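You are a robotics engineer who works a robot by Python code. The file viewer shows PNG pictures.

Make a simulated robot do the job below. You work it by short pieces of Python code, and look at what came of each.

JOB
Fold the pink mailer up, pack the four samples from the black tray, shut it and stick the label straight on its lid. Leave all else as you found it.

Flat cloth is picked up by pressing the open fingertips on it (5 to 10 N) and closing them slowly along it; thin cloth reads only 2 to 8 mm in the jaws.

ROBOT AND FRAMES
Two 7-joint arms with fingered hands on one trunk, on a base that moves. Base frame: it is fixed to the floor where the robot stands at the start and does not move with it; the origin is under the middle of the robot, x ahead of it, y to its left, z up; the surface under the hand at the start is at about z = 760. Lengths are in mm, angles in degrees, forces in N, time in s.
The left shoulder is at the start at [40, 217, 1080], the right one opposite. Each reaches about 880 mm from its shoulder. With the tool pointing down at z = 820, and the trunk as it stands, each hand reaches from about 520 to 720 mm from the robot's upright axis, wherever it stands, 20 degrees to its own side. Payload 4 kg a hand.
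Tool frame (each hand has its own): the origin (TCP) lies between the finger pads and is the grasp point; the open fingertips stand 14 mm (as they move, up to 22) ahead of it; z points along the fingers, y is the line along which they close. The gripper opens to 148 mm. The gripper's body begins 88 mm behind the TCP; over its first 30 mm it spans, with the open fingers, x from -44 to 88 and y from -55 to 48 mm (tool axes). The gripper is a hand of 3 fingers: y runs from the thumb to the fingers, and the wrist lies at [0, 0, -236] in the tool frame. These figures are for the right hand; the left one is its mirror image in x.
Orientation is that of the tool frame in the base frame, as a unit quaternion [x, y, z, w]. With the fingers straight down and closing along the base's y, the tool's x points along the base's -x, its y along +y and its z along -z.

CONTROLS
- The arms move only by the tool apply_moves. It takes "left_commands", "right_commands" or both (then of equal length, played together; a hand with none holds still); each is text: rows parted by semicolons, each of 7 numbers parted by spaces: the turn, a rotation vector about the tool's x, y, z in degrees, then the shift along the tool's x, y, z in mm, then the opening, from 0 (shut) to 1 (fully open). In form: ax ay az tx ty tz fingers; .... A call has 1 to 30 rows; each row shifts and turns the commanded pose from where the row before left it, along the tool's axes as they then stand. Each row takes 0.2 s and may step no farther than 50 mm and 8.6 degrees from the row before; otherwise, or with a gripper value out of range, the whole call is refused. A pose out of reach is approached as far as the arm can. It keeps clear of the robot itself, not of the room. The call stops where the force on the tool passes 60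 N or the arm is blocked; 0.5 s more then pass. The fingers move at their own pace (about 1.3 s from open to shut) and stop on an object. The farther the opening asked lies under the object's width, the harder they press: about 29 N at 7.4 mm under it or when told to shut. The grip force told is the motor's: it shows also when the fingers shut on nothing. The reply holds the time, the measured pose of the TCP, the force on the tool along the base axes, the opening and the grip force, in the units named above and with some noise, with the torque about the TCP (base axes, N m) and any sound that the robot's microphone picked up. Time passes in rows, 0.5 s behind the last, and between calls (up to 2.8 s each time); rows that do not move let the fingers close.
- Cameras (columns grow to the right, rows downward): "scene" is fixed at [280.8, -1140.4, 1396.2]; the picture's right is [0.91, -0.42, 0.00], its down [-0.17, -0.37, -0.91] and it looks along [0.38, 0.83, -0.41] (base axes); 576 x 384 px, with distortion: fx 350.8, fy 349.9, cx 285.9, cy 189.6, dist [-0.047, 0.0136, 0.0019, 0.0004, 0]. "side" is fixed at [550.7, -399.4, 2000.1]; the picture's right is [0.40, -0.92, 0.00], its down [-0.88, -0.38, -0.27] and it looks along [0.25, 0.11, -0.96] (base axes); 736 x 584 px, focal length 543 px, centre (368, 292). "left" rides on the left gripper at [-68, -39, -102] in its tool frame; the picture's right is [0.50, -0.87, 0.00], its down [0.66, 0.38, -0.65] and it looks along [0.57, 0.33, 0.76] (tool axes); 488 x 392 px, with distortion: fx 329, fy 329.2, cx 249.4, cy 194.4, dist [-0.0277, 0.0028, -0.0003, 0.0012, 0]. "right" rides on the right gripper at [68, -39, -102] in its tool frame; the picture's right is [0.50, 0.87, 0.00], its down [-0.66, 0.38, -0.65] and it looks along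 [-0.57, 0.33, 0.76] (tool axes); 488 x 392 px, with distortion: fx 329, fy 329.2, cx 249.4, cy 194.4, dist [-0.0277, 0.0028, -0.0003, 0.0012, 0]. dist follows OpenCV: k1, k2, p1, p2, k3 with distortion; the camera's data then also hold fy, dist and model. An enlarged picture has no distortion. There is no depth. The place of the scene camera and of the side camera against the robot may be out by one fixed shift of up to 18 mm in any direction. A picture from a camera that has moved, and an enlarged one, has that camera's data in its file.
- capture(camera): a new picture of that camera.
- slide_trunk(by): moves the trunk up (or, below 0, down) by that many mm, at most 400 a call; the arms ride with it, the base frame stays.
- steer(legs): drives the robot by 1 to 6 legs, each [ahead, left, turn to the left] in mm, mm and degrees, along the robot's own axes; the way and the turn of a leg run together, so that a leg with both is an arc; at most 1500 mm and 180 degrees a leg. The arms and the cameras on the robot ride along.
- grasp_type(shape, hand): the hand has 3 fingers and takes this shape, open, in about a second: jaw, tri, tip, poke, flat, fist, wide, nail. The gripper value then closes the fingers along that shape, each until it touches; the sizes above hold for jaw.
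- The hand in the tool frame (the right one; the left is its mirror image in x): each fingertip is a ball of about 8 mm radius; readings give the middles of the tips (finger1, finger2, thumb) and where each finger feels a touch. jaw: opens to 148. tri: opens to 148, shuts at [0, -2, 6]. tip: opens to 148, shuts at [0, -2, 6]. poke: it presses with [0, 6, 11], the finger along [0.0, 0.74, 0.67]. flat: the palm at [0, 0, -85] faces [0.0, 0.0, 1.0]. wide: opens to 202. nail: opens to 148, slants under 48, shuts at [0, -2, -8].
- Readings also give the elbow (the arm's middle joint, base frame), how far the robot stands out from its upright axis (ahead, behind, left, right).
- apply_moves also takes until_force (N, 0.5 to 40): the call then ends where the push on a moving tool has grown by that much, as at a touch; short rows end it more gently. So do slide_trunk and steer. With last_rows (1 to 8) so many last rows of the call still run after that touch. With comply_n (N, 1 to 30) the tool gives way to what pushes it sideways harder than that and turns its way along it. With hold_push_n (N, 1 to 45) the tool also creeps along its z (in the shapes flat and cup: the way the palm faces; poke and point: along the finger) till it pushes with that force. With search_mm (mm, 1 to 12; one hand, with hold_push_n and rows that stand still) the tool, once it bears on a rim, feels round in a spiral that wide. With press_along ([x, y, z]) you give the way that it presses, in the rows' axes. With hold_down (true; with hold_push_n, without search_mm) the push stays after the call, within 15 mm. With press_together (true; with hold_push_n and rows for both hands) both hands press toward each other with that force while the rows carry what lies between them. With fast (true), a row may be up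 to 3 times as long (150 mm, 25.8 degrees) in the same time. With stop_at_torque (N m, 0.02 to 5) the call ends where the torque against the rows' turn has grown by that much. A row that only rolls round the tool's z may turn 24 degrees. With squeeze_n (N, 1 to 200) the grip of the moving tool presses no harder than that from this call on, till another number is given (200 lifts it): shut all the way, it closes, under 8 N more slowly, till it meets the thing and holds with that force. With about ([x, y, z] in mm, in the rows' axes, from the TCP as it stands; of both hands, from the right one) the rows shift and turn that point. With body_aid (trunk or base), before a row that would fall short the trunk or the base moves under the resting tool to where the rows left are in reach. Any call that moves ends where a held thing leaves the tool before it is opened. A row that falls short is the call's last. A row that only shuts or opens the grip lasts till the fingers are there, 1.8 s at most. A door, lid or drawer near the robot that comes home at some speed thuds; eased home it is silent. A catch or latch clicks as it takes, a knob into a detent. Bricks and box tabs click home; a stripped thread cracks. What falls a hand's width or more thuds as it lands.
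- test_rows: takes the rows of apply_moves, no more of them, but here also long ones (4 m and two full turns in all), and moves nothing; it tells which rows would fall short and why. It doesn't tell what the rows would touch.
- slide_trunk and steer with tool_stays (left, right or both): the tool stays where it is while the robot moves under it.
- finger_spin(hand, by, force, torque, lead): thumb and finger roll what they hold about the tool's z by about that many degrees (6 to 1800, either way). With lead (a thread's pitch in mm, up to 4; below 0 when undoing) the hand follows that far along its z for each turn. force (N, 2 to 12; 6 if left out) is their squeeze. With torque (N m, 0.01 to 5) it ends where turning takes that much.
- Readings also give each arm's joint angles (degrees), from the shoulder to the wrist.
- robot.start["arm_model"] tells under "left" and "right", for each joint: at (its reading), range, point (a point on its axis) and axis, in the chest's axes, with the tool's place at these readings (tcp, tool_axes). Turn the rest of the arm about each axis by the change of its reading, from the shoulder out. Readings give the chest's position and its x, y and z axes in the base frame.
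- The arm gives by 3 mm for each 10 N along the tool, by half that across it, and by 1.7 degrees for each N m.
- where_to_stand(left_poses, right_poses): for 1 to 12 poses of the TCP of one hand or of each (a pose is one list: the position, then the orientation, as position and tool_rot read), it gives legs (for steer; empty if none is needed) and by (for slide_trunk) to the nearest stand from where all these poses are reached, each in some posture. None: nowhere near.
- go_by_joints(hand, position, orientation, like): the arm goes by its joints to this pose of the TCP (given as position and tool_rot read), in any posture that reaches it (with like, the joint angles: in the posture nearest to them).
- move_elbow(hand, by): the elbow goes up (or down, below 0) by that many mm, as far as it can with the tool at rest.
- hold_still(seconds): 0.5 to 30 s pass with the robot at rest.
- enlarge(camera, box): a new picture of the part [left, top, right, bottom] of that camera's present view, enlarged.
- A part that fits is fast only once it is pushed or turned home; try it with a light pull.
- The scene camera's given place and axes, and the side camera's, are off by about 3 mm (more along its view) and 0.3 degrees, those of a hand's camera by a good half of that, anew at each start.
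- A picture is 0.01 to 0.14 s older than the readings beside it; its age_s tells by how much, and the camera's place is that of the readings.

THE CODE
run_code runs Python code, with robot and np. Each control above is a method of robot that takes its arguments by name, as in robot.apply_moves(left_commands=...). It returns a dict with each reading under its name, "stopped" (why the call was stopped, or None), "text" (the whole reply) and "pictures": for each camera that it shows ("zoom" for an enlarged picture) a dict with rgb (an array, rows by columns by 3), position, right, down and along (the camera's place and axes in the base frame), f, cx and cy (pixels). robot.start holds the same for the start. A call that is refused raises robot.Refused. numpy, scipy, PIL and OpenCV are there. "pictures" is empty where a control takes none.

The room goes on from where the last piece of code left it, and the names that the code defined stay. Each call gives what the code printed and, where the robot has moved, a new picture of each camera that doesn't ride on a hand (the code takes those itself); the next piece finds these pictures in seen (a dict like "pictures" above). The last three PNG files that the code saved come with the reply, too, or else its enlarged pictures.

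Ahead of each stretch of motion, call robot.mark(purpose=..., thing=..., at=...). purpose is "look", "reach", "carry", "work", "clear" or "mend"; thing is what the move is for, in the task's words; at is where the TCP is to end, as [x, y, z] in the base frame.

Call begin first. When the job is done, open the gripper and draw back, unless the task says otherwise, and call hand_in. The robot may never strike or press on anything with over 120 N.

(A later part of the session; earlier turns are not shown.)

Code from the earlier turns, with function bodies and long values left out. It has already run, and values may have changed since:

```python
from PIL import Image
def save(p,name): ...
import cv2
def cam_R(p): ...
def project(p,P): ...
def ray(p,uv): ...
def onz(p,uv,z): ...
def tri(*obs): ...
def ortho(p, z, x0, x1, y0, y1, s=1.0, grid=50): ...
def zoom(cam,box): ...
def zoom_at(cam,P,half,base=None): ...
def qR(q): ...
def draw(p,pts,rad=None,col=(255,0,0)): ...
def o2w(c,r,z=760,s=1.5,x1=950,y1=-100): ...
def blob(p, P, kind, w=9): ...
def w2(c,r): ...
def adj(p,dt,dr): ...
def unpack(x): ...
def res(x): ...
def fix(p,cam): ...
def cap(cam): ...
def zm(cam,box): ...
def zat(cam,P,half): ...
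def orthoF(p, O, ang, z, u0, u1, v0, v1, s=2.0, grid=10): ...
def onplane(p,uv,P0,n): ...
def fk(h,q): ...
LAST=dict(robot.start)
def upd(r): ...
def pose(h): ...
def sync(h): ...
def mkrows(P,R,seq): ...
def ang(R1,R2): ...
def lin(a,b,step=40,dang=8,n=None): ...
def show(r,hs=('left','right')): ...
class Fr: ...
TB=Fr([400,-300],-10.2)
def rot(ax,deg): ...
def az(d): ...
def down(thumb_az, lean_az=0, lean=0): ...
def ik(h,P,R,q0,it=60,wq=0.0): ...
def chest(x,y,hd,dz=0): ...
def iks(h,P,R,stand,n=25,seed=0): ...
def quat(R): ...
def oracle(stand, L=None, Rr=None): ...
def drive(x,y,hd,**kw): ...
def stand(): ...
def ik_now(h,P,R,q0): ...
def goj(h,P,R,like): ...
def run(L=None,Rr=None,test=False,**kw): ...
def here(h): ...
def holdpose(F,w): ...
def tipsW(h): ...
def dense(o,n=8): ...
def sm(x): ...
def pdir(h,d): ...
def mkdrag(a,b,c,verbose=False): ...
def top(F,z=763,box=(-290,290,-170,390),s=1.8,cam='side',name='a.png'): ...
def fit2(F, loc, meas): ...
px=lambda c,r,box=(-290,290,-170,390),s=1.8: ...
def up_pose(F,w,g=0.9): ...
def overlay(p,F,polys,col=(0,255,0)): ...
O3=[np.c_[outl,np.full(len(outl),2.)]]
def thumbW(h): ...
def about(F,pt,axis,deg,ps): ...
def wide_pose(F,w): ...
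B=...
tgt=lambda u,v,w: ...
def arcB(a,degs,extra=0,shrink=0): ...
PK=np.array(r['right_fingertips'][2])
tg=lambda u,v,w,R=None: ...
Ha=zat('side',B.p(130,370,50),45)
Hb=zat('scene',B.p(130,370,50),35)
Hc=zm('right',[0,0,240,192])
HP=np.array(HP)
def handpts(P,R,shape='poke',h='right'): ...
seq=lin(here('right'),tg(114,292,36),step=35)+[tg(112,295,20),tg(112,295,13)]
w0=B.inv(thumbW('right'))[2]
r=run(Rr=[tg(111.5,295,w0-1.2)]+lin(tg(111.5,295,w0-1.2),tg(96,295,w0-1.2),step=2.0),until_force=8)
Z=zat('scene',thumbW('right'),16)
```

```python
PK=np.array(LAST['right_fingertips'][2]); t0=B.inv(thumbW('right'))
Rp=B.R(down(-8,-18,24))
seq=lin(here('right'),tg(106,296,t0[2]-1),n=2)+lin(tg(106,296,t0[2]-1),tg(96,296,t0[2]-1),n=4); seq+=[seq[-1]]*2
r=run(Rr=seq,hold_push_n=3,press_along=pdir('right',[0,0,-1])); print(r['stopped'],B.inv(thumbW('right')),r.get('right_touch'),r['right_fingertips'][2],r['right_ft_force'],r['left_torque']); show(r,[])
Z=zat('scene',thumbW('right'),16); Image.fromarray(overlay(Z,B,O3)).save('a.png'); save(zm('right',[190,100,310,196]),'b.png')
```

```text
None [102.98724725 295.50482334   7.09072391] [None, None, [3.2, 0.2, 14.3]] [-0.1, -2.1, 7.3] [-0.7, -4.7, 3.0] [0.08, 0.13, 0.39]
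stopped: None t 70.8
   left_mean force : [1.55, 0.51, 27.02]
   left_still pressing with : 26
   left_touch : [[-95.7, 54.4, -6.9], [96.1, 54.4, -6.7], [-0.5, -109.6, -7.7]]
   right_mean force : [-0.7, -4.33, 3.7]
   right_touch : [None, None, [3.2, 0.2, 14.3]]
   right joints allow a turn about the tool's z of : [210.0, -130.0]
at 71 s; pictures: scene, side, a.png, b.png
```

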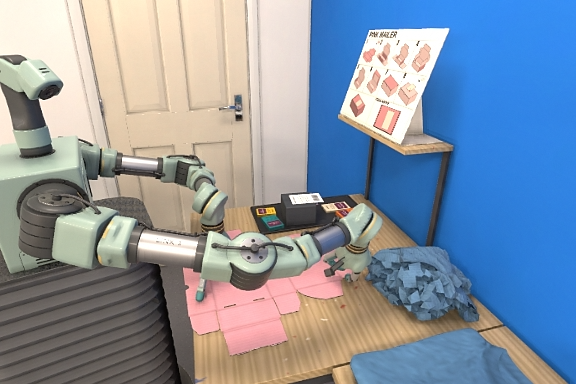

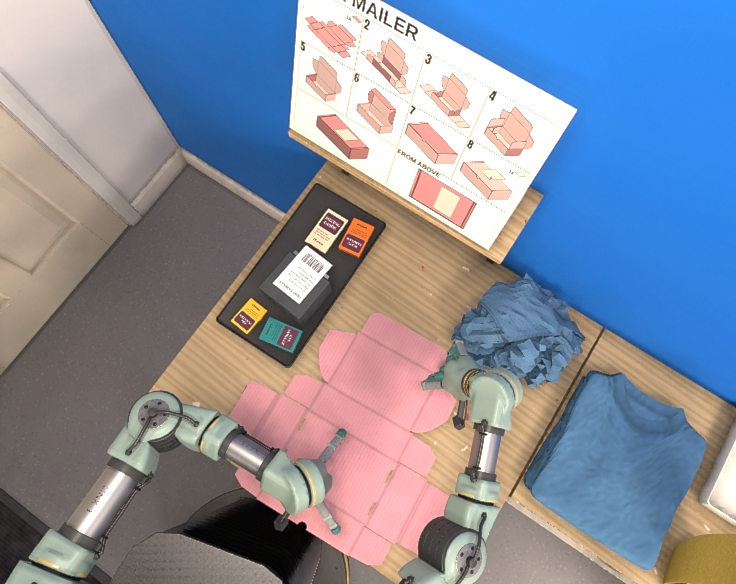

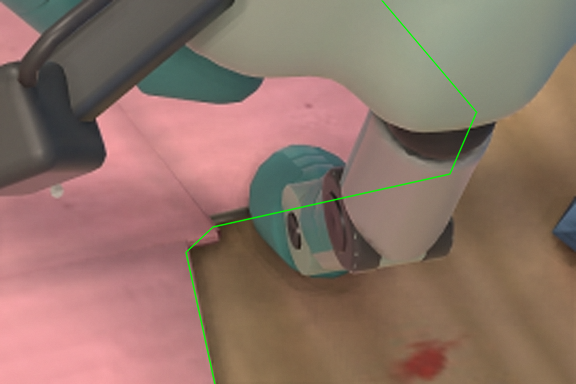

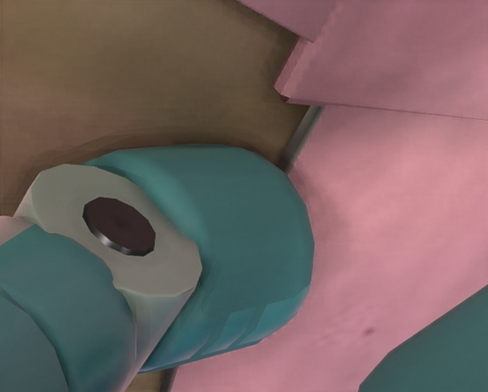

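```python
def hookpose(phi,tau,u,rad,yaw=-8,roll=4,w=0.0,tip=None):
    # nail tip at radius rad from the back crease, lid turned by phi
    R=rot('u',phi)@rot('u',roll)@rot('w',yaw)@down(0,0,tau)
    T=np.array([u,72,0.5])+rot('u',phi)@np.array([0,rad,w]); return (B.p(T)-B.R(R)@tip,B.R(R),1.0)
NT=np.array([3,1.5,15.]); P,R=pose('right'); t=B.inv(P+R@NT); print(t, ang(hookpose(0,23.6,t[0],t[1]-72,tip=NT)[1],R))
sync('right')
sched=[(0,23.6),(0.5,24.5),(1.2,27),(2.1,31),(3.1,36),(4.2,41),(5.4,46),(6.4,50),(7,52)]
seq=[hookpose(ph,ta,t[0],t[1]-72,w=t[2]-0.5,tip=NT) for ph,ta in sched]
for s in seq[::2]:
    X,rr=handpts(*s[:2]); print(round((X[1:,2]-rr[1:]).min()-760),(np.linalg.norm(X[:,None]-HP[None],axis=2)-rr[:,None]).min().round(),ik_now('right',*s[:2],LAST['right_joint angles'])[0].round())
print(run(Rr=seq+[hookpose(ph,52,t[0],t[1]-72,tip=NT) for ph in range(12,70,6)],test=True))
```

```text
[ 96.29644571 293.84147481   1.23184633] 1.3599664581744413
13 26.0 [ 71.  30. -54.  40. 110. -97. -39.]
17 33.0 [ 70.  32. -52.  43. 111. -95. -41.]
20 38.0 [ 66.  35. -47.  45. 116. -91. -48.]
24 43.0 [ 62.  36. -41.  44. 123. -89. -57.]
28 47.0 [ 60.  36. -38.  41. 128. -89. -63.]
every row is in reach
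True
at 71 s; pictures: scene, side
```

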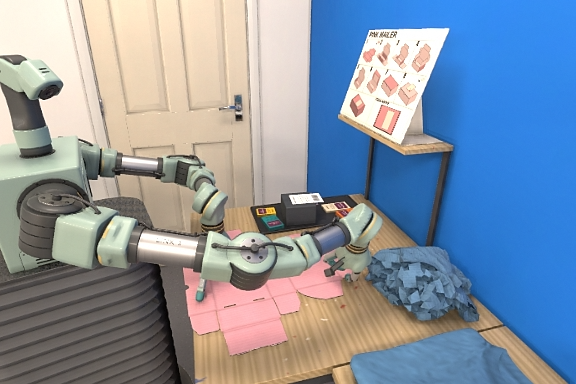

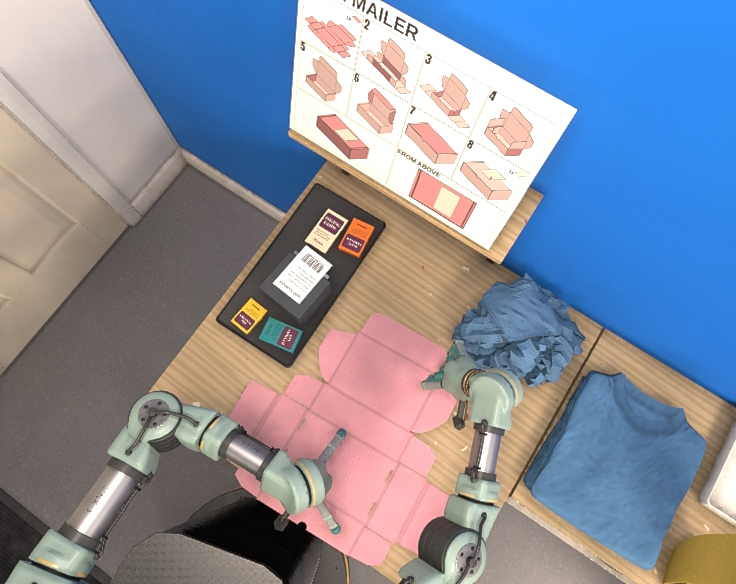

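```python
robot.mark(purpose='work',thing='pink mailer back wall and lid',at=seq[-1][0].round().tolist())
pa=(seq[3][1].T@B.d([-1,0,0])).round(3).tolist()
r=run(Rr=seq,hold_push_n=6,press_along=pa,hold_down=True); show(r,['right']); print(LAST['right_fingertips'][2],B.inv(thumbW('right')).round(1))
Z=zat('scene',B.p(100,230,0),50); Image.fromarray(overlay(Z,B,O3)).save('a.png'); save(zm('right',[170,90,330,220]),'b.png')
```

```text
stopped: None t 73.5
right P [769.0, -498.2, 795.3] F [-1.4, -5.3, 0.0] T [-0.04, -0.01, -0.03] w 0.0 g 0.1 q [60.0, 35.0, -36.0, 42.0, 126.0, -89.0, -62.0]
   left_still pressing with : 26
   left_touch : [[-96.3, 55.2, -6.7], [96.3, 55.0, -6.8], [-0.3, -108.6, -9.1]]
   right_still pressing with : 6
   right_touch : [None, None, [4.7, 2.4, 14.1]]
   right joints allow a turn about the tool's z of : [250.0, -110.0]
[-0.3, 1.2, 4.9] [ 99.3 292.1  32.5]
at 74 s; pictures: scene, side, a.png, b.png
```

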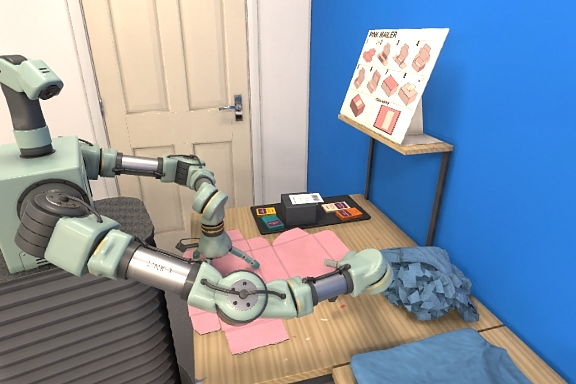

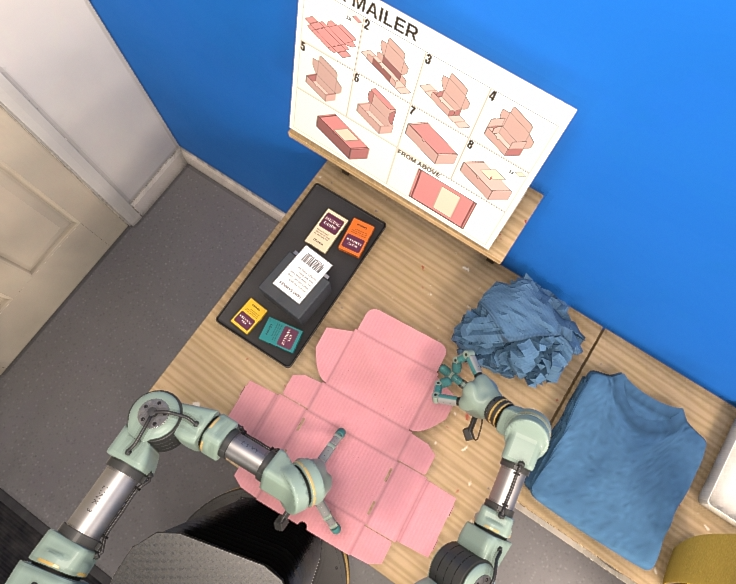

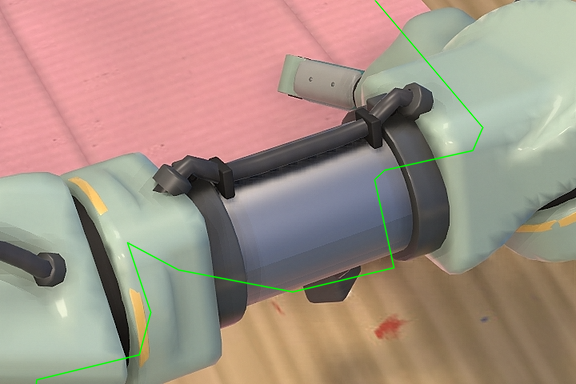

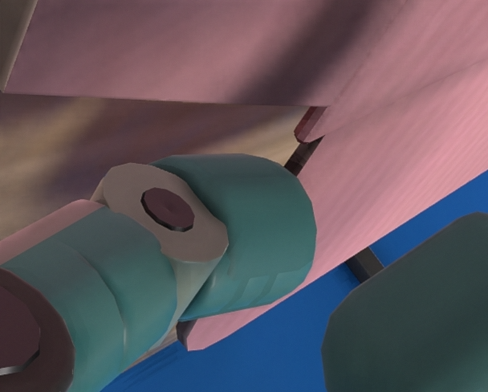

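```python
old=np.array(Image.open('b.png')); rr_=robot.enlarge(camera='right',box=[170,90,330,220]); print(rr_.keys(), rr_.get('clock')); new=rr_['pictures']['zoom']['rgb']
Image.fromarray(np.hstack([old,new])).save('a.png')
r=upd(robot.hold_still(seconds=1.0)); show(r,['right']); print(B.inv(thumbW('right')).round(1))
new2=robot.enlarge(camera='right',box=[170,90,330,220])['pictures']['zoom']['rgb']; Image.fromarray(np.hstack([new,new2])).save('b.png')
```

```text
dict_keys(['stopped', 'text', '3.00 times; it has an f, cx and cy of its own', 'pictures']) None
stopped: None t 74.5
right P [769.0, -497.9, 795.1] F [-1.1, -4.9, -0.8] T [-0.06, -0.01, 0.02] w 0.0 g 0.1 q [60.0, 35.0, -36.0, 42.0, 126.0, -89.0, -62.0]
   left_mean force : [-0.34, 3.65, 27.09]
   left_still pressing with : 26
   left_touch : [[-96.2, 54.7, -6.5], [95.5, 54.6, -6.5], [0.2, -109.0, -8.7]]
   right_mean force : [-0.52, -5.15, -0.6]
   right_still pressing with : 6
   right_touch : [None, None, [5.4, 0.3, 14.8]]
[ 98.6 292.5  30.7]
at 75 s; pictures: scene, side, a.png, b.png
```

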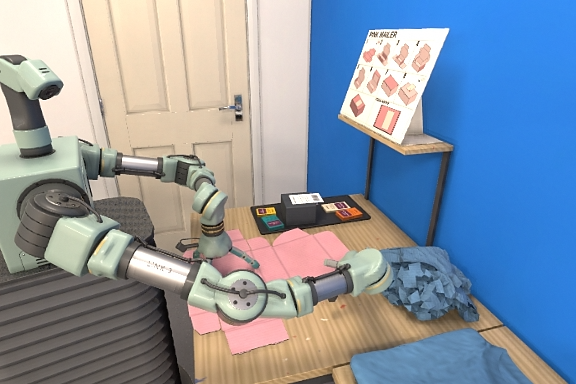

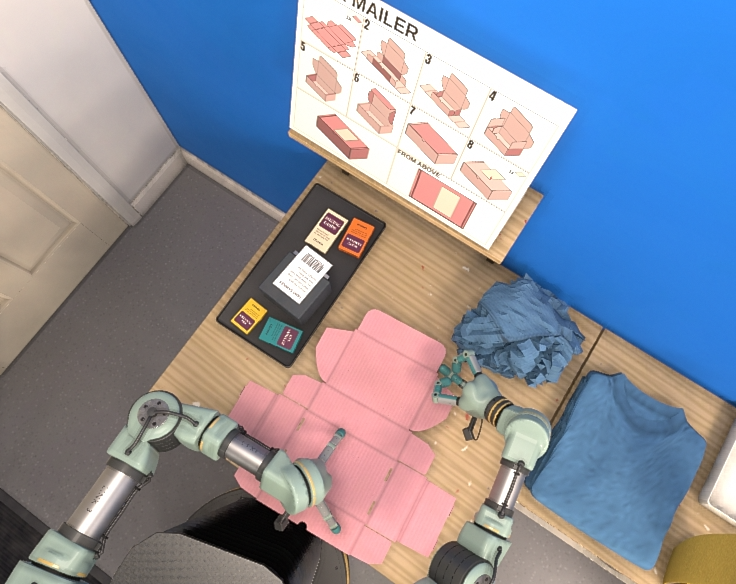

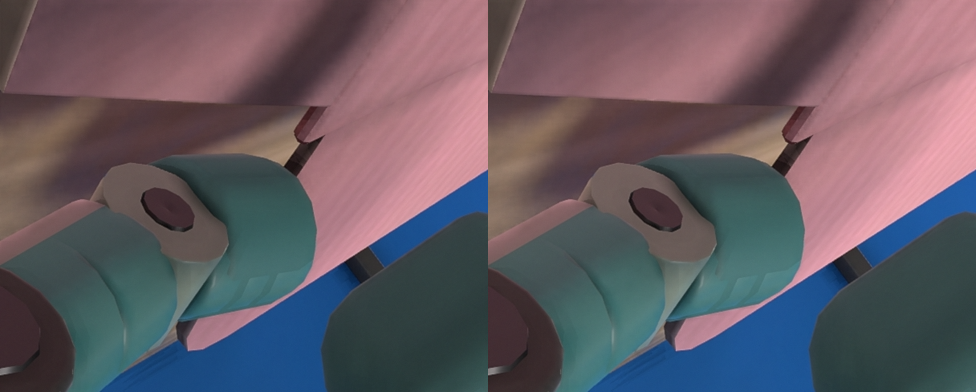

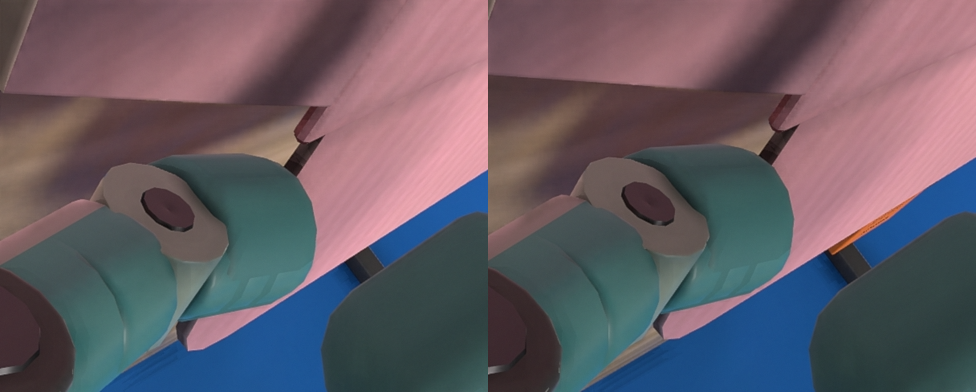

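```python
def find_slots(F,which=((-109.5,38),(109.5,38),(109.5,-38)),Z=None,name='a.png'):
    if Z is None: Z=top(F,box=(-200,200,-150,150),s=2.5,name=name)
    loc=[];me=[]
    for u,v in which:
        s=4; im=orthoF(Z,F.O,F.a,762.5,u-9,u+9,v-24,v+24,s,grid=0).astype(float)
        m=im[...,0]+im[...,2]; m=np.percentile(m,75)-m; m=(m>0.5*np.percentile(m,97)).astype(np.uint8)
        n,lab,stt,cen=cv2.connectedComponentsWithStats(m); k=1+np.argmax(stt[1:,4]); c=cen[k]
        print((u,v),'size',stt[k,2]/s,stt[k,3]/s,end='; ')
        if 24<stt[k,3]/s<34: loc.append((u,v)); me.append((u-9+c[0]/s,v+24-c[1]/s))
    return fit2(F,loc,me)
Bold=B; B=find_slots(B)
P,R=pose('right'); NT=np.array(LAST['right_fingertips'][2])+[4.5,1,9]; t=B.inv(P+R@NT); ph0=np.degrees(np.arctan2(t[2]-0.5,t[1]-72)); rad=np.hypot(t[2]-0.5,t[1]-72); print(t,ph0,rad)
def arcB(a,degs,extra,shrink,tip):
    out=[]
    for x in degs:
        f=min(1,x/25); T=a[0]+a[1]@tip; Rw=rot(B.d([1,0,0]),extra*f); rv=B.inv(T)-[0,72,0.5]; rv[0]=0; rv/=np.linalg.norm(rv)
        b=(T+Rw@(a[0]-T)-B.d(rv)*shrink*f,Rw@a[1],a[2]); out.append(about(B,(0,72,0.5),(1,0,0),x,b))
    return out
sync('right'); seq=arcB(here('right'),np.cumsum([1,2,2.5,3,3,3.5,3.5,3.5,3.5,3.5,3.5,3.5,3,2.5,1.5]),2,3,NT)
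print(run(Rr=seq,test=True))
robot.mark(purpose='work',thing='pink mailer back wall and lid',at=seq[-1][0].round().tolist())
r=run(Rr=seq+[seq[-1]]*2,hold_push_n=6,press_along=pdir('right',B.d([-1,0,0])),hold_down=True); show(r,['right']); print(LAST['right_fingertips'][2],B.inv(thumbW('right')).round(1))
save(cap('right'),'b.png'); save(zat('scene',B.p(0,150,80),90),'c.png')
```

```text
(-109.5, 38) size 5.75 30.25; (109.5, 38) size 5.75 30.0; (109.5, -38) size 5.75 30.0; fit [-3.  -0.6] 1.34 res [0.2 0.2 0.1]
[100.09476999 288.420803    25.43995894] 6.573669713747407 217.85308242629884
every row is in reach
True
stopped: None t 78.4
right P [689.5, -467.4, 933.6] F [-0.5, -0.1, -1.1] T [0.01, -0.04, 0.01] w 0.0 g 0.1 q [31.0, 50.0, -16.0, 103.0, 102.0, -51.0, -70.0]
   left_mean force : [-0.6, 2.48, 26.98]
   left_still pressing with : 26
   left_touch : [[-95.4, 54.9, -7.2], [96.9, 55.2, -7.1], [0.3, -109.2, -8.8]]
   right_mean force : [0.36, -0.31, 0.1]
   right_still pressing with : 6
   right joints allow a turn about the tool's z of : [300.0, -100.0]
[-0.4, 0.2, 6.2] [ 85.3 210.5 171.5]
at 78 s; pictures: scene, side, a.png, b.png, c.png
```

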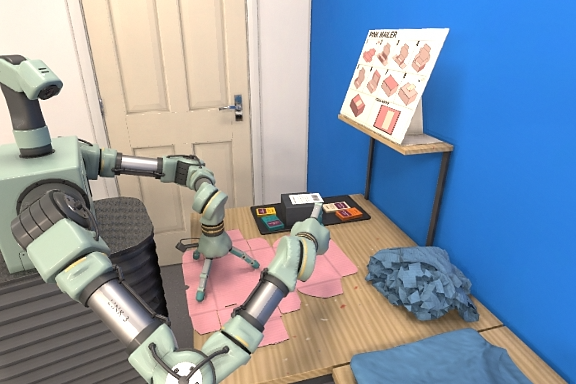

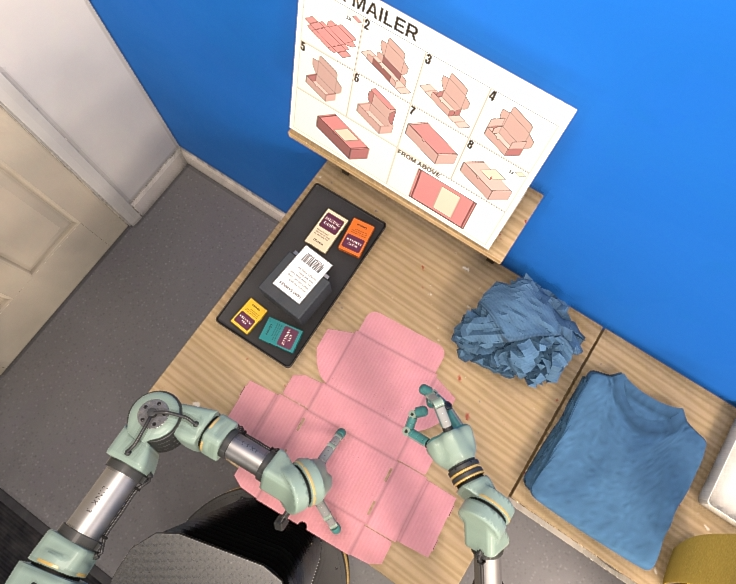

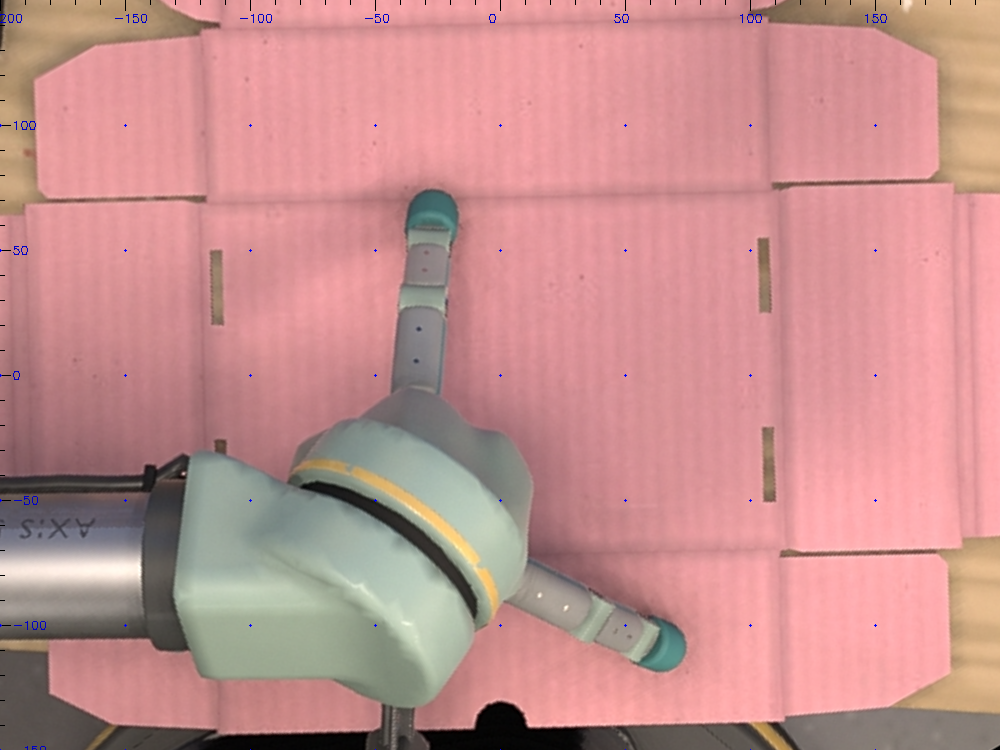

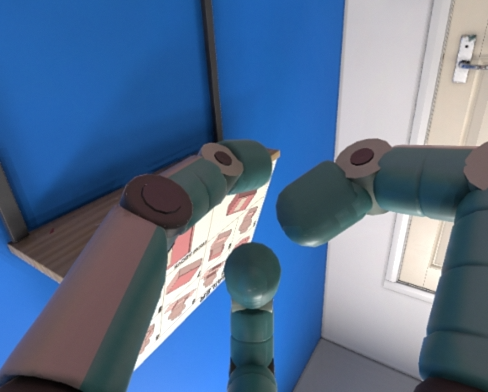

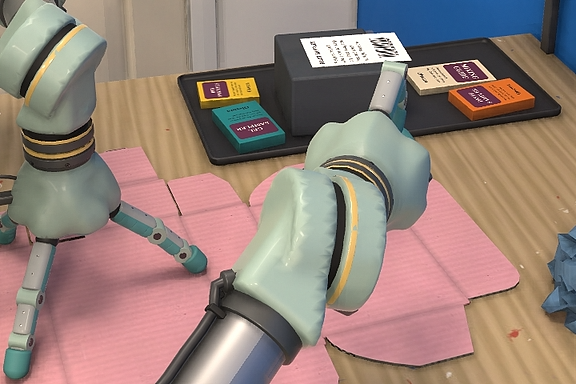

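```python
print(LAST['right_elbow'],TB.inv(LAST['right_elbow']),LAST['chest position'])
B=find_slots(B)
Z=zat('scene',B.p(130,250,0),30); Image.fromarray(overlay(Z,B,O3)).save('b.png')
for h in ('left',): print([B.inv(t).round(1) for t in tipsW(h)])
```

```text
[292.8, -734.4, 887.0] [446.51805626 -28.58015798 126.        ] [67.2, -259.5, 1077.1]
(-109.5, 38) size 5.5 30.25; (109.5, 38) size 5.25 30.25; (109.5, -38) size 5.5 30.25; fit [-0.   0.4] 0.13 res [0.2 0.2 0. ]
[array([  62.5, -110.6,    7.7]), array([-21.4,  60.7,   7.9]), array([-126.5,  -97.8,    8.1])]
at 78 s; pictures: a.png, b.png
```

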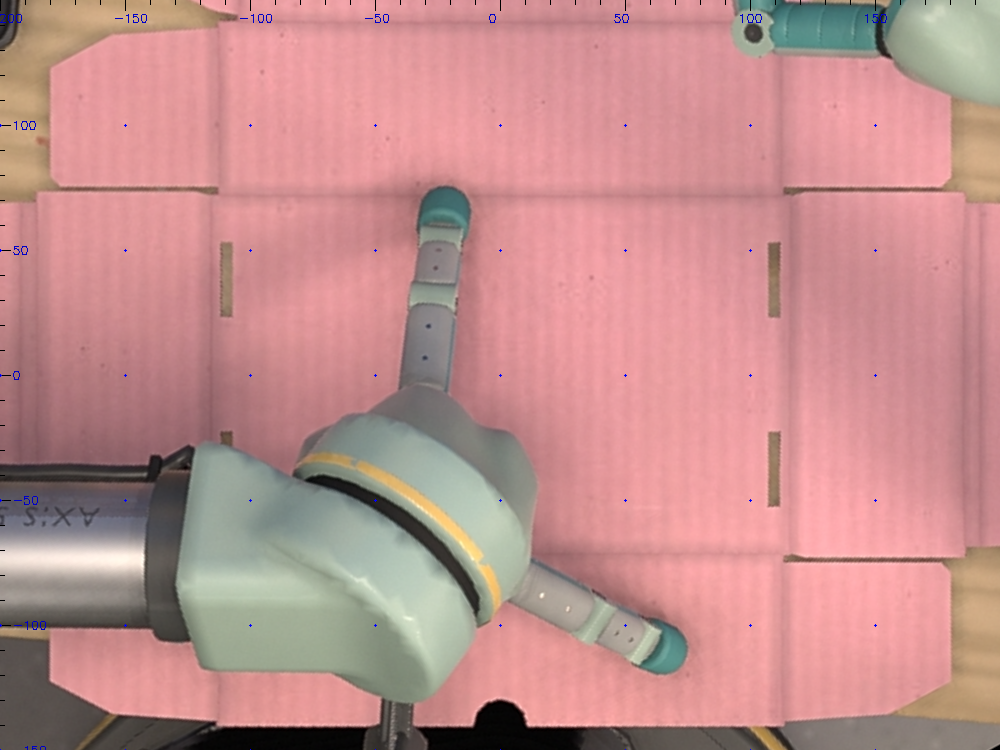

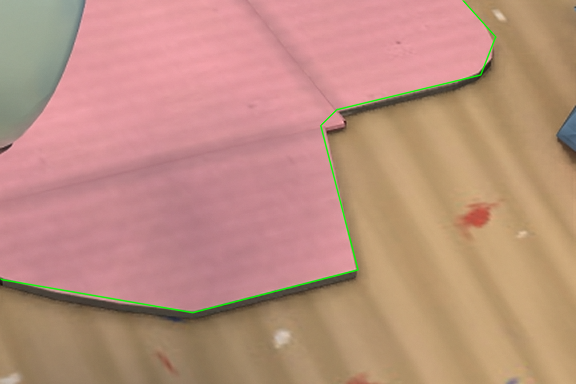

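```python
r=run(L=[here('left')]*3,hold_push_n=40,press_along=[0,0,1],hold_down=True); print(r['left_ft_force'],LAST['left_fingertips'])
sync('right'); NT=np.array([3,1.5,15.])
robot.mark(purpose='mend',thing='pink mailer lid',at=B.p(112,298,6).round().tolist())
b=hookpose(0,26,110,226,w=30,tip=NT)
r=run(Rr=lin(here('right'),b,step=45)); print(LAST['right_elbow'],LAST['right_joint angles'],(pose('right')[0]-b[0]).round(1)); sync('right')
r=run(Rr=[hookpose(0,26,108,226,w=w,tip=NT) for w in (14,6)])
r=run(Rr=lin(here('right'),hookpose(0,26,106,226,w=-6,tip=NT),step=2.5),until_force=2.0); P,R=pose('right'); t=B.inv(P+R@NT); print(r['stopped'],t,r.get('right_touch'),r['right_fingertips'][2],r['right_ft_force'])
B=find_slots(B); t=B.inv(P+R@NT); print(t)
Z=zat('scene',thumbW('right'),16); Image.fromarray(overlay(Z,B,O3)).save('a.png'); save(zm('right',[170,90,330,220]),'b.png')
```

```text
[-2.1, 3.8, 40.6] [[-96.1, 55.9, -12.7], [94.8, 54.6, -12.1], [-0.3, -109.3, -14.7]]
[460.4, -598.7, 1008.1] [74.4, 28.3, -49.3, 34.6, 110.7, -101.5, -42.3] [0.3 1.6 3.5]
stopped in row 5 (right hand): the force on the tool changed by as much as was asked; the commanded pose now lies on the row's line, as far along as the tool got [108.26180132 300.91055012  -1.75249235] [None, None, [3.0, 1.7, 13.8]] [0.1, 1.7, 4.7] [0.1, 0.4, 0.9]
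(-109.5, 38) size 5.5 30.25; (109.5, 38) size 5.25 30.25; (109.5, -38) size 5.25 30.0; fit [0.  0.1] -0.06 res [0.2 0.2 0.1]
[107.94705804 300.93754305  -1.75249235]
at 86 s; pictures: scene, side, a.png, b.png
```

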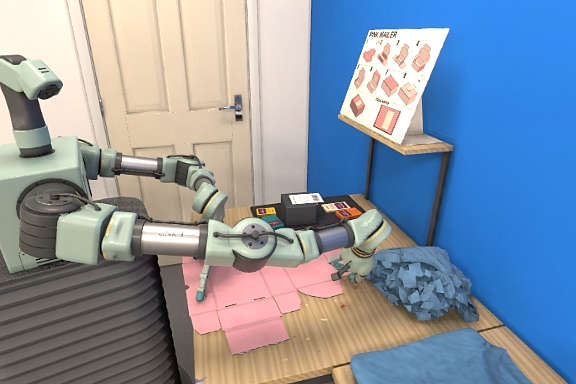

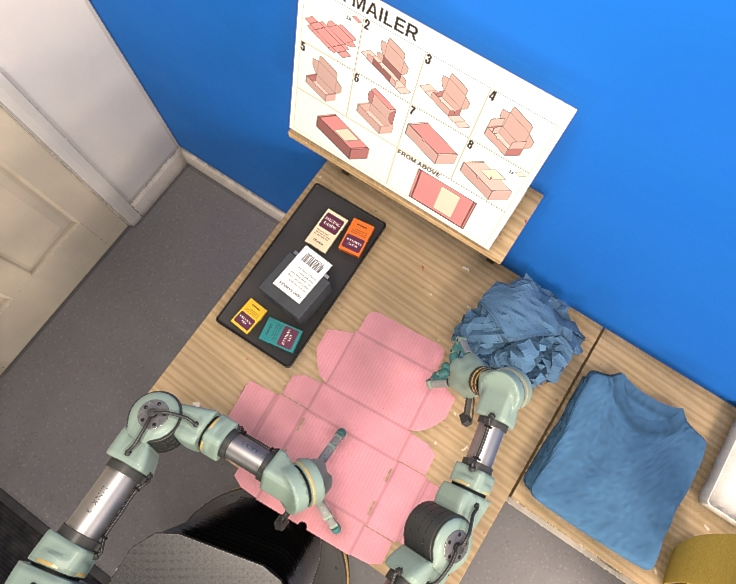

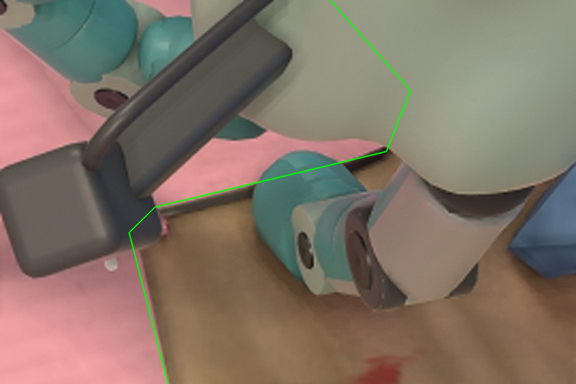

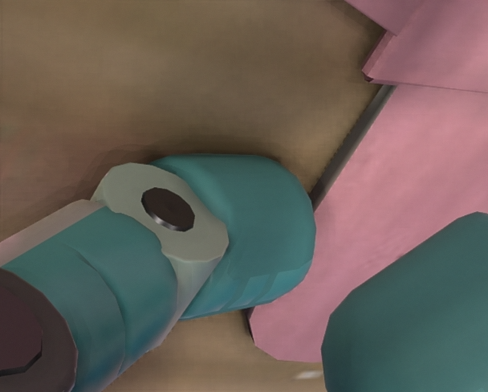

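```python
robot.mark(purpose='work',thing='pink mailer back wall and lid',at=hookpose(10,26,98,229,tip=NT)[0].round().tolist())
a=here('right'); seq=[a]+[(a[0]+B.d([-d,0,0]),a[1],1.0) for d in (4,8,11,14,17,19,19)]
r=run(Rr=seq,hold_push_n=5,press_along=pdir('right',[0,0,-1])); P,R=pose('right'); print(B.inv(thumbW('right')).round(1),r.get('right_touch'),r['right_fingertips'][2],r['right_ft_force'])
def arcB(a,degs,extra,shrink,tip,dtau=0):
    out=[]
    for x in degs:
        f=x/degs[-1]; T=a[0]+a[1]@tip; Rw=rot(B.d([1,0,0]),extra*f)@rot(a[1][:,0],dtau*f); rv=B.inv(T)-[0,72,0.5]; rv[0]=0; rv/=np.linalg.norm(rv)
        b=(T+Rw@(a[0]-T)-B.d(rv)*shrink*f,Rw@a[1],a[2]); out.append(about(B,(0,72,0.5),(1,0,0),x,b))
    return out
a=here('right'); test=arcB(a,[10],0,0,NT,dtau=-8)[0]; print('lean check',(B.M.T@a[1])[:,2].round(2),(B.M.T@test[1])[:,2].round(2))
seq=[a]+arcB(a,[0.5,1.3,2.5,4,6,8,9.5,10],1,0.7,NT,dtau=-8); seq+=[seq[-1]]*3
r=run(Rr=seq,hold_push_n=10,press_along=(seq[4][1].T@B.d([-1,0,0])).round(3).tolist(),hold_down=True); show(r,['right']); print(LAST['right_fingertips'][2],B.inv(thumbW('right')).round(1), B.M.T@np.array(r['right_mean force']))
save(zm('right',[170,90,330,220]),'b.png'); Z=zat('scene',B.p(50,200,20),70); Image.fromarray(overlay(Z,B,O3)).save('a.png')
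```

```text
[105.5 303.3   7. ] [None, None, [3.7, -1.7, 15.9]] [-0.2, -2.5, 7.7] [1.1, -13.3, 8.4]
lean check [-0.43  0.13 -0.9 ] [-0.55  0.28 -0.79]
stopped: None t 91.4
right P [777.4, -491.9, 809.8] F [2.8, -9.9, -0.1] T [-0.11, -0.05, -0.02] w 0.0 g 0.0 q [63.0, 37.0, -43.0, 57.0, 107.0, -88.0, -44.0]
   left_mean force : [-1.88, 5.74, 40.94]
   left_still pressing with : 40
   left_touch : [[-95.1, 55.3, -7.0], [96.5, 55.1, -7.2], [0.0, -109.0, -9.1]]
   right_mean force : [2.58, -9.63, -0.31]
   right_still pressing with : 10
   right_touch : [None, None, [5.3, 1.3, 15.0]]
   right joints allow a turn about the tool's z of : [220.0, -130.0]
[-0.2, 1.4, 6.1] [102.5 297.9  44.8] [ 9.36111213  3.42970549 -0.31      ]
at 91 s; pictures: scene, side, b.png, a.png
```

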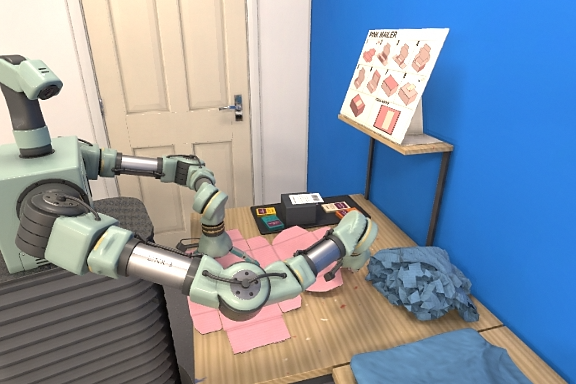

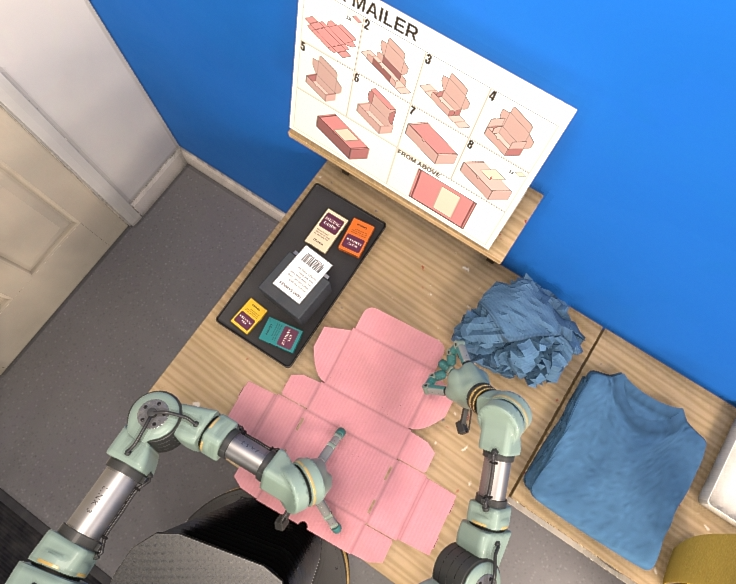

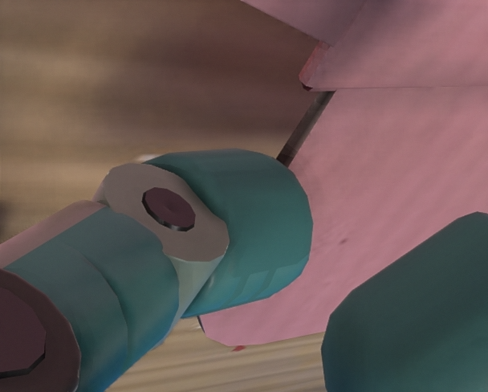

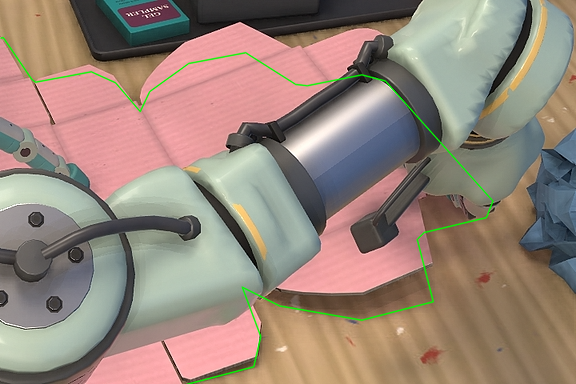

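```python
B=find_slots(B,name=None)
def state():
    P,R=pose('right'); t=B.inv(P+R@NT); ph=np.arctan2(t[2]-0.5,t[1]-72); F=B.M.T@np.array(LAST['right_mean force'])
    er=np.array([0,np.cos(ph),np.sin(ph)]); et=np.array([0,-np.sin(ph),np.cos(ph)])
    return np.degrees(ph),np.hypot(t[2]-0.5,t[1]-72),t[0],F[0],F@er,-F@et,er
print(np.round(state()[:6],1))
robot.mark(purpose='work',thing='pink mailer back wall and lid',at=hookpose(35,34,98,229,tip=NT)[0].round().tolist())
for i in range(3):
    ph,rad,u,N,Fr_,T,er=state(); d=7
    shr=0.0020*((ph+d)**2-ph**2)-Fr_/4.5
    a=here('right'); a0=(a[0]+B.d(er)*Fr_/4.5*0.7,a[1],1.0)
    seq=[a0]+arcB(a0,[d*0.25,d*0.7,d],0.8,shr+Fr_/4.5*0.7,NT); seq+=[seq[-1]]*3
    r=run(Rr=seq,hold_push_n=12,press_along=pdir('right',B.d(np.array([-1,0,0])+0.15*er)),hold_down=True)
    print(np.round(state()[:6],1),r.get('right_touch'),r['right_fingertips'][2],r['right_elbow'])
    if not r.get('right_touch') or state()[5]>3.3: break
save(zm('right',[170,90,330,220]),'b.png'); save(cap('left'),'a.png')
```

```text
(-109.5, 38) size 5.5 30.5; (109.5, 38) size 5.25 30.0; (109.5, -38) size 5.0 30.5; fit [-1.3  0.6] 0.77 res [0.2 0.2 0.1]
[  9.3 226.4 102.4   9.4   3.2   0.8]
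[ 16.4 225.6  97.6   9.1   1.3   1.3] [None, None, [4.8, 0.1, 14.4]] [0.0, -1.6, 5.3] [399.0, -671.7, 951.8]
[ 23.1 227.8  94.   10.4   1.9   1.4] [None, None, [4.9, 1.0, 14.0]] [0.4, -0.4, 6.1] [383.2, -694.5, 947.1]
[ 30.1 227.9  93.2  11.3   1.9   1.6] [None, None, [4.9, 1.6, 15.5]] [0.4, -0.4, 6.1] [363.1, -712.8, 939.7]
at 98 s; pictures: scene, side, b.png, a.png
```

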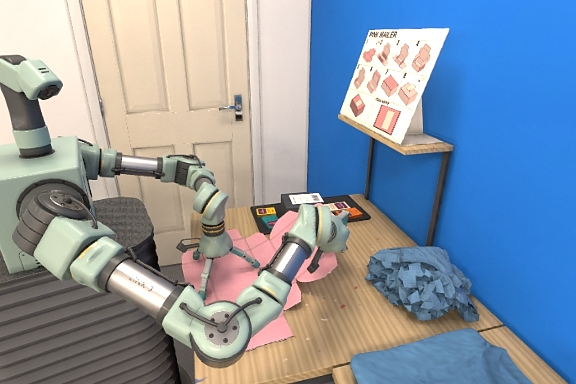

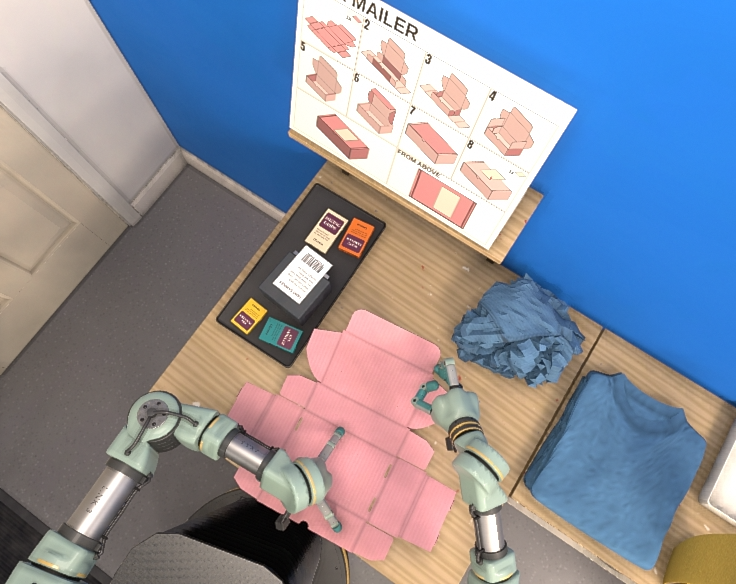

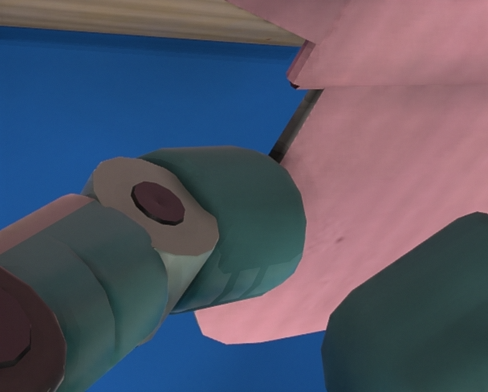

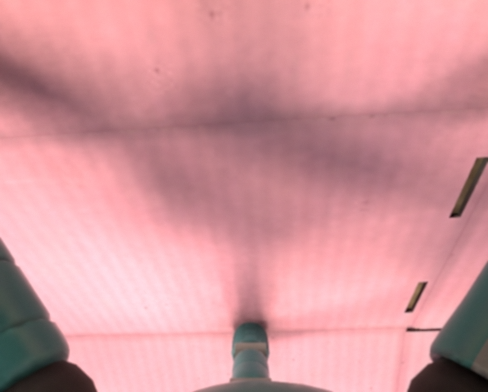

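```python
B=find_slots(B,name=None); print(np.round(state()[:6],1))
robot.mark(purpose='work',thing='pink mailer back wall and lid',at=hookpose(60,34,98,229,tip=NT)[0].round().tolist())
def step(d,shr):
    ph,rad,u,N,Fr_,T,er=state(); c=(Fr_-0.5)/4.5
    a=here('right'); a0=(a[0]+B.d(er)*c*0.6,a[1],1.0)
    seq=arcB(a0,[d*0.15,d*0.45,d*0.8,d],0.5,shr-c*0.4,NT); seq+=[seq[-1]]*3
    r=run(Rr=seq,hold_push_n=11.5,press_along=pdir('right',B.d(np.array([-1,0,0])+0.1*er)),hold_down=True)
    print(np.round(state()[:6],1),r.get('right_touch'),r['right_fingertips'][2],r['right_elbow'],np.round(r['right_joint angles']))
    return bool(r.get('right_touch'))
for i in range(3):
    if not step(10,0.5) or state()[5]>3.2: break
save(zm('right',[170,90,330,220]),'b.png')
```

```text
(-109.5, 38) size 5.75 30.25; (109.5, 38) size 5.5 30.25; (109.5, -38) size 5.25 30.25; fit [-1.7  1.7] 1.17 res [0.2 0.2 0.1]
[ 30.6 224.8 100.3  11.4   1.6   1.5]
[ 40.5 224.1  98.5  11.1   2.2   1.4] [None, None, [5.0, 1.2, 15.2]] [0.4, -0.4, 6.1] [330.2, -734.0, 927.5] [ 46.  52. -33. 105.  78. -62. -34.]
[ 50.6 226.2  98.7  11.2   1.6   1.4] [None, None, [4.6, 0.1, 14.9]] [0.2, 0.1, 7.5] [300.6, -748.9, 920.2] [ 38.  55. -27. 116.  67. -55. -32.]
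[ 60.7 224.9  98.6  11.6   2.    1.1] [None, None, [4.6, 0.6, 15.2]] [-0.2, -1.3, 5.4] [268.3, -757.4, 899.7] [ 27.  56. -19. 125.  52. -49. -30.]
at 103 s; pictures: scene, side, b.png
```

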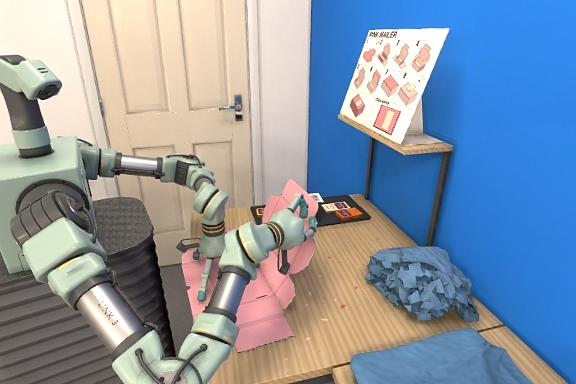

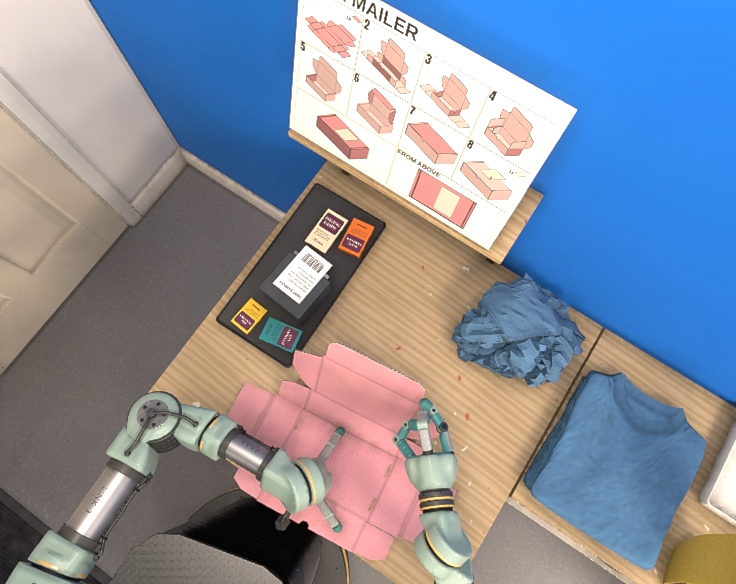

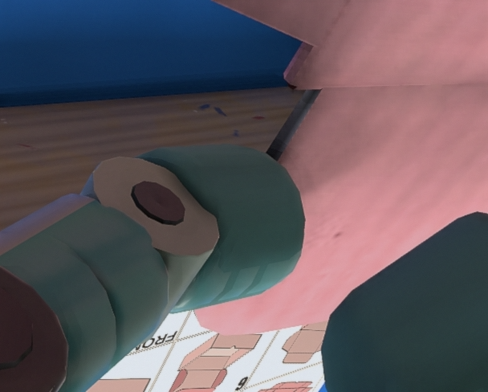

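```python
B=find_slots(B,name=None); print([B.inv(t).round(1) for t in tipsW('left')])
robot.mark(purpose='work',thing='pink mailer back wall and lid',at=hookpose(92,55,98,225,tip=NT)[0].round().tolist())
def step(d,shr,dt):
    ph,rad,u,N,Fr_,T,er=state(); c=(Fr_-0.5)/4.5
    a=here('right'); a0=(a[0]+B.d(er)*c*0.6,a[1],1.0)
    seq=arcB(a0,[d*0.15,d*0.45,d*0.8,d],0,shr-c*0.4,NT,dtau=dt); seq+=[seq[-1]]*2
    if not run(Rr=seq,test=True): return False
    r=run(Rr=seq,hold_push_n=10.5,press_along=(seq[1][1].T@B.d(np.array([-1,0,0])+0.1*er)).round(3).tolist(),hold_down=True)
    print(np.round(state()[:6],1),r.get('right_touch'),TB.inv(r['right_elbow']).round(),np.round(r['right_joint angles']))
    e=TB.inv(r['right_elbow'])
    return bool(r.get('right_touch')) and (e[2]>90 or e[1]<-110)
for i in range(3):
    if not step(10.5,-0.3,-7) or state()[5]>3.2: break
save(zm('right',[170,90,330,220]),'b.png')
```

```text
(-109.5, 38) size 5.5 30.25; (109.5, 38) size 5.0 30.0; (109.5, -38) size 5.5 30.0; fit [-0.4  0.5] 0.26 res [0.2 0.2 0.2]
[array([  63. , -110.2,    8. ]), array([-19.8,  62.3,   8. ]), array([-126.8,  -94.4,    8.4])]
every row is in reach
[ 71.8 224.9 100.5  12.7   2.5   1.3] [None, None, [5.2, 1.5, 15.8]] [499. -91. 145.] [ 14.  60. -13. 127.  46. -26. -43.]
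every row is in reach
[ 8.250e+01  2.278e+02  8.770e+01 -2.000e-01  0.000e+00 -6.000e-01] None [ 519. -114.  154.] [  6.  64. -13. 127.  38.  -2. -55.]
at 107 s; pictures: scene, side, b.png
```

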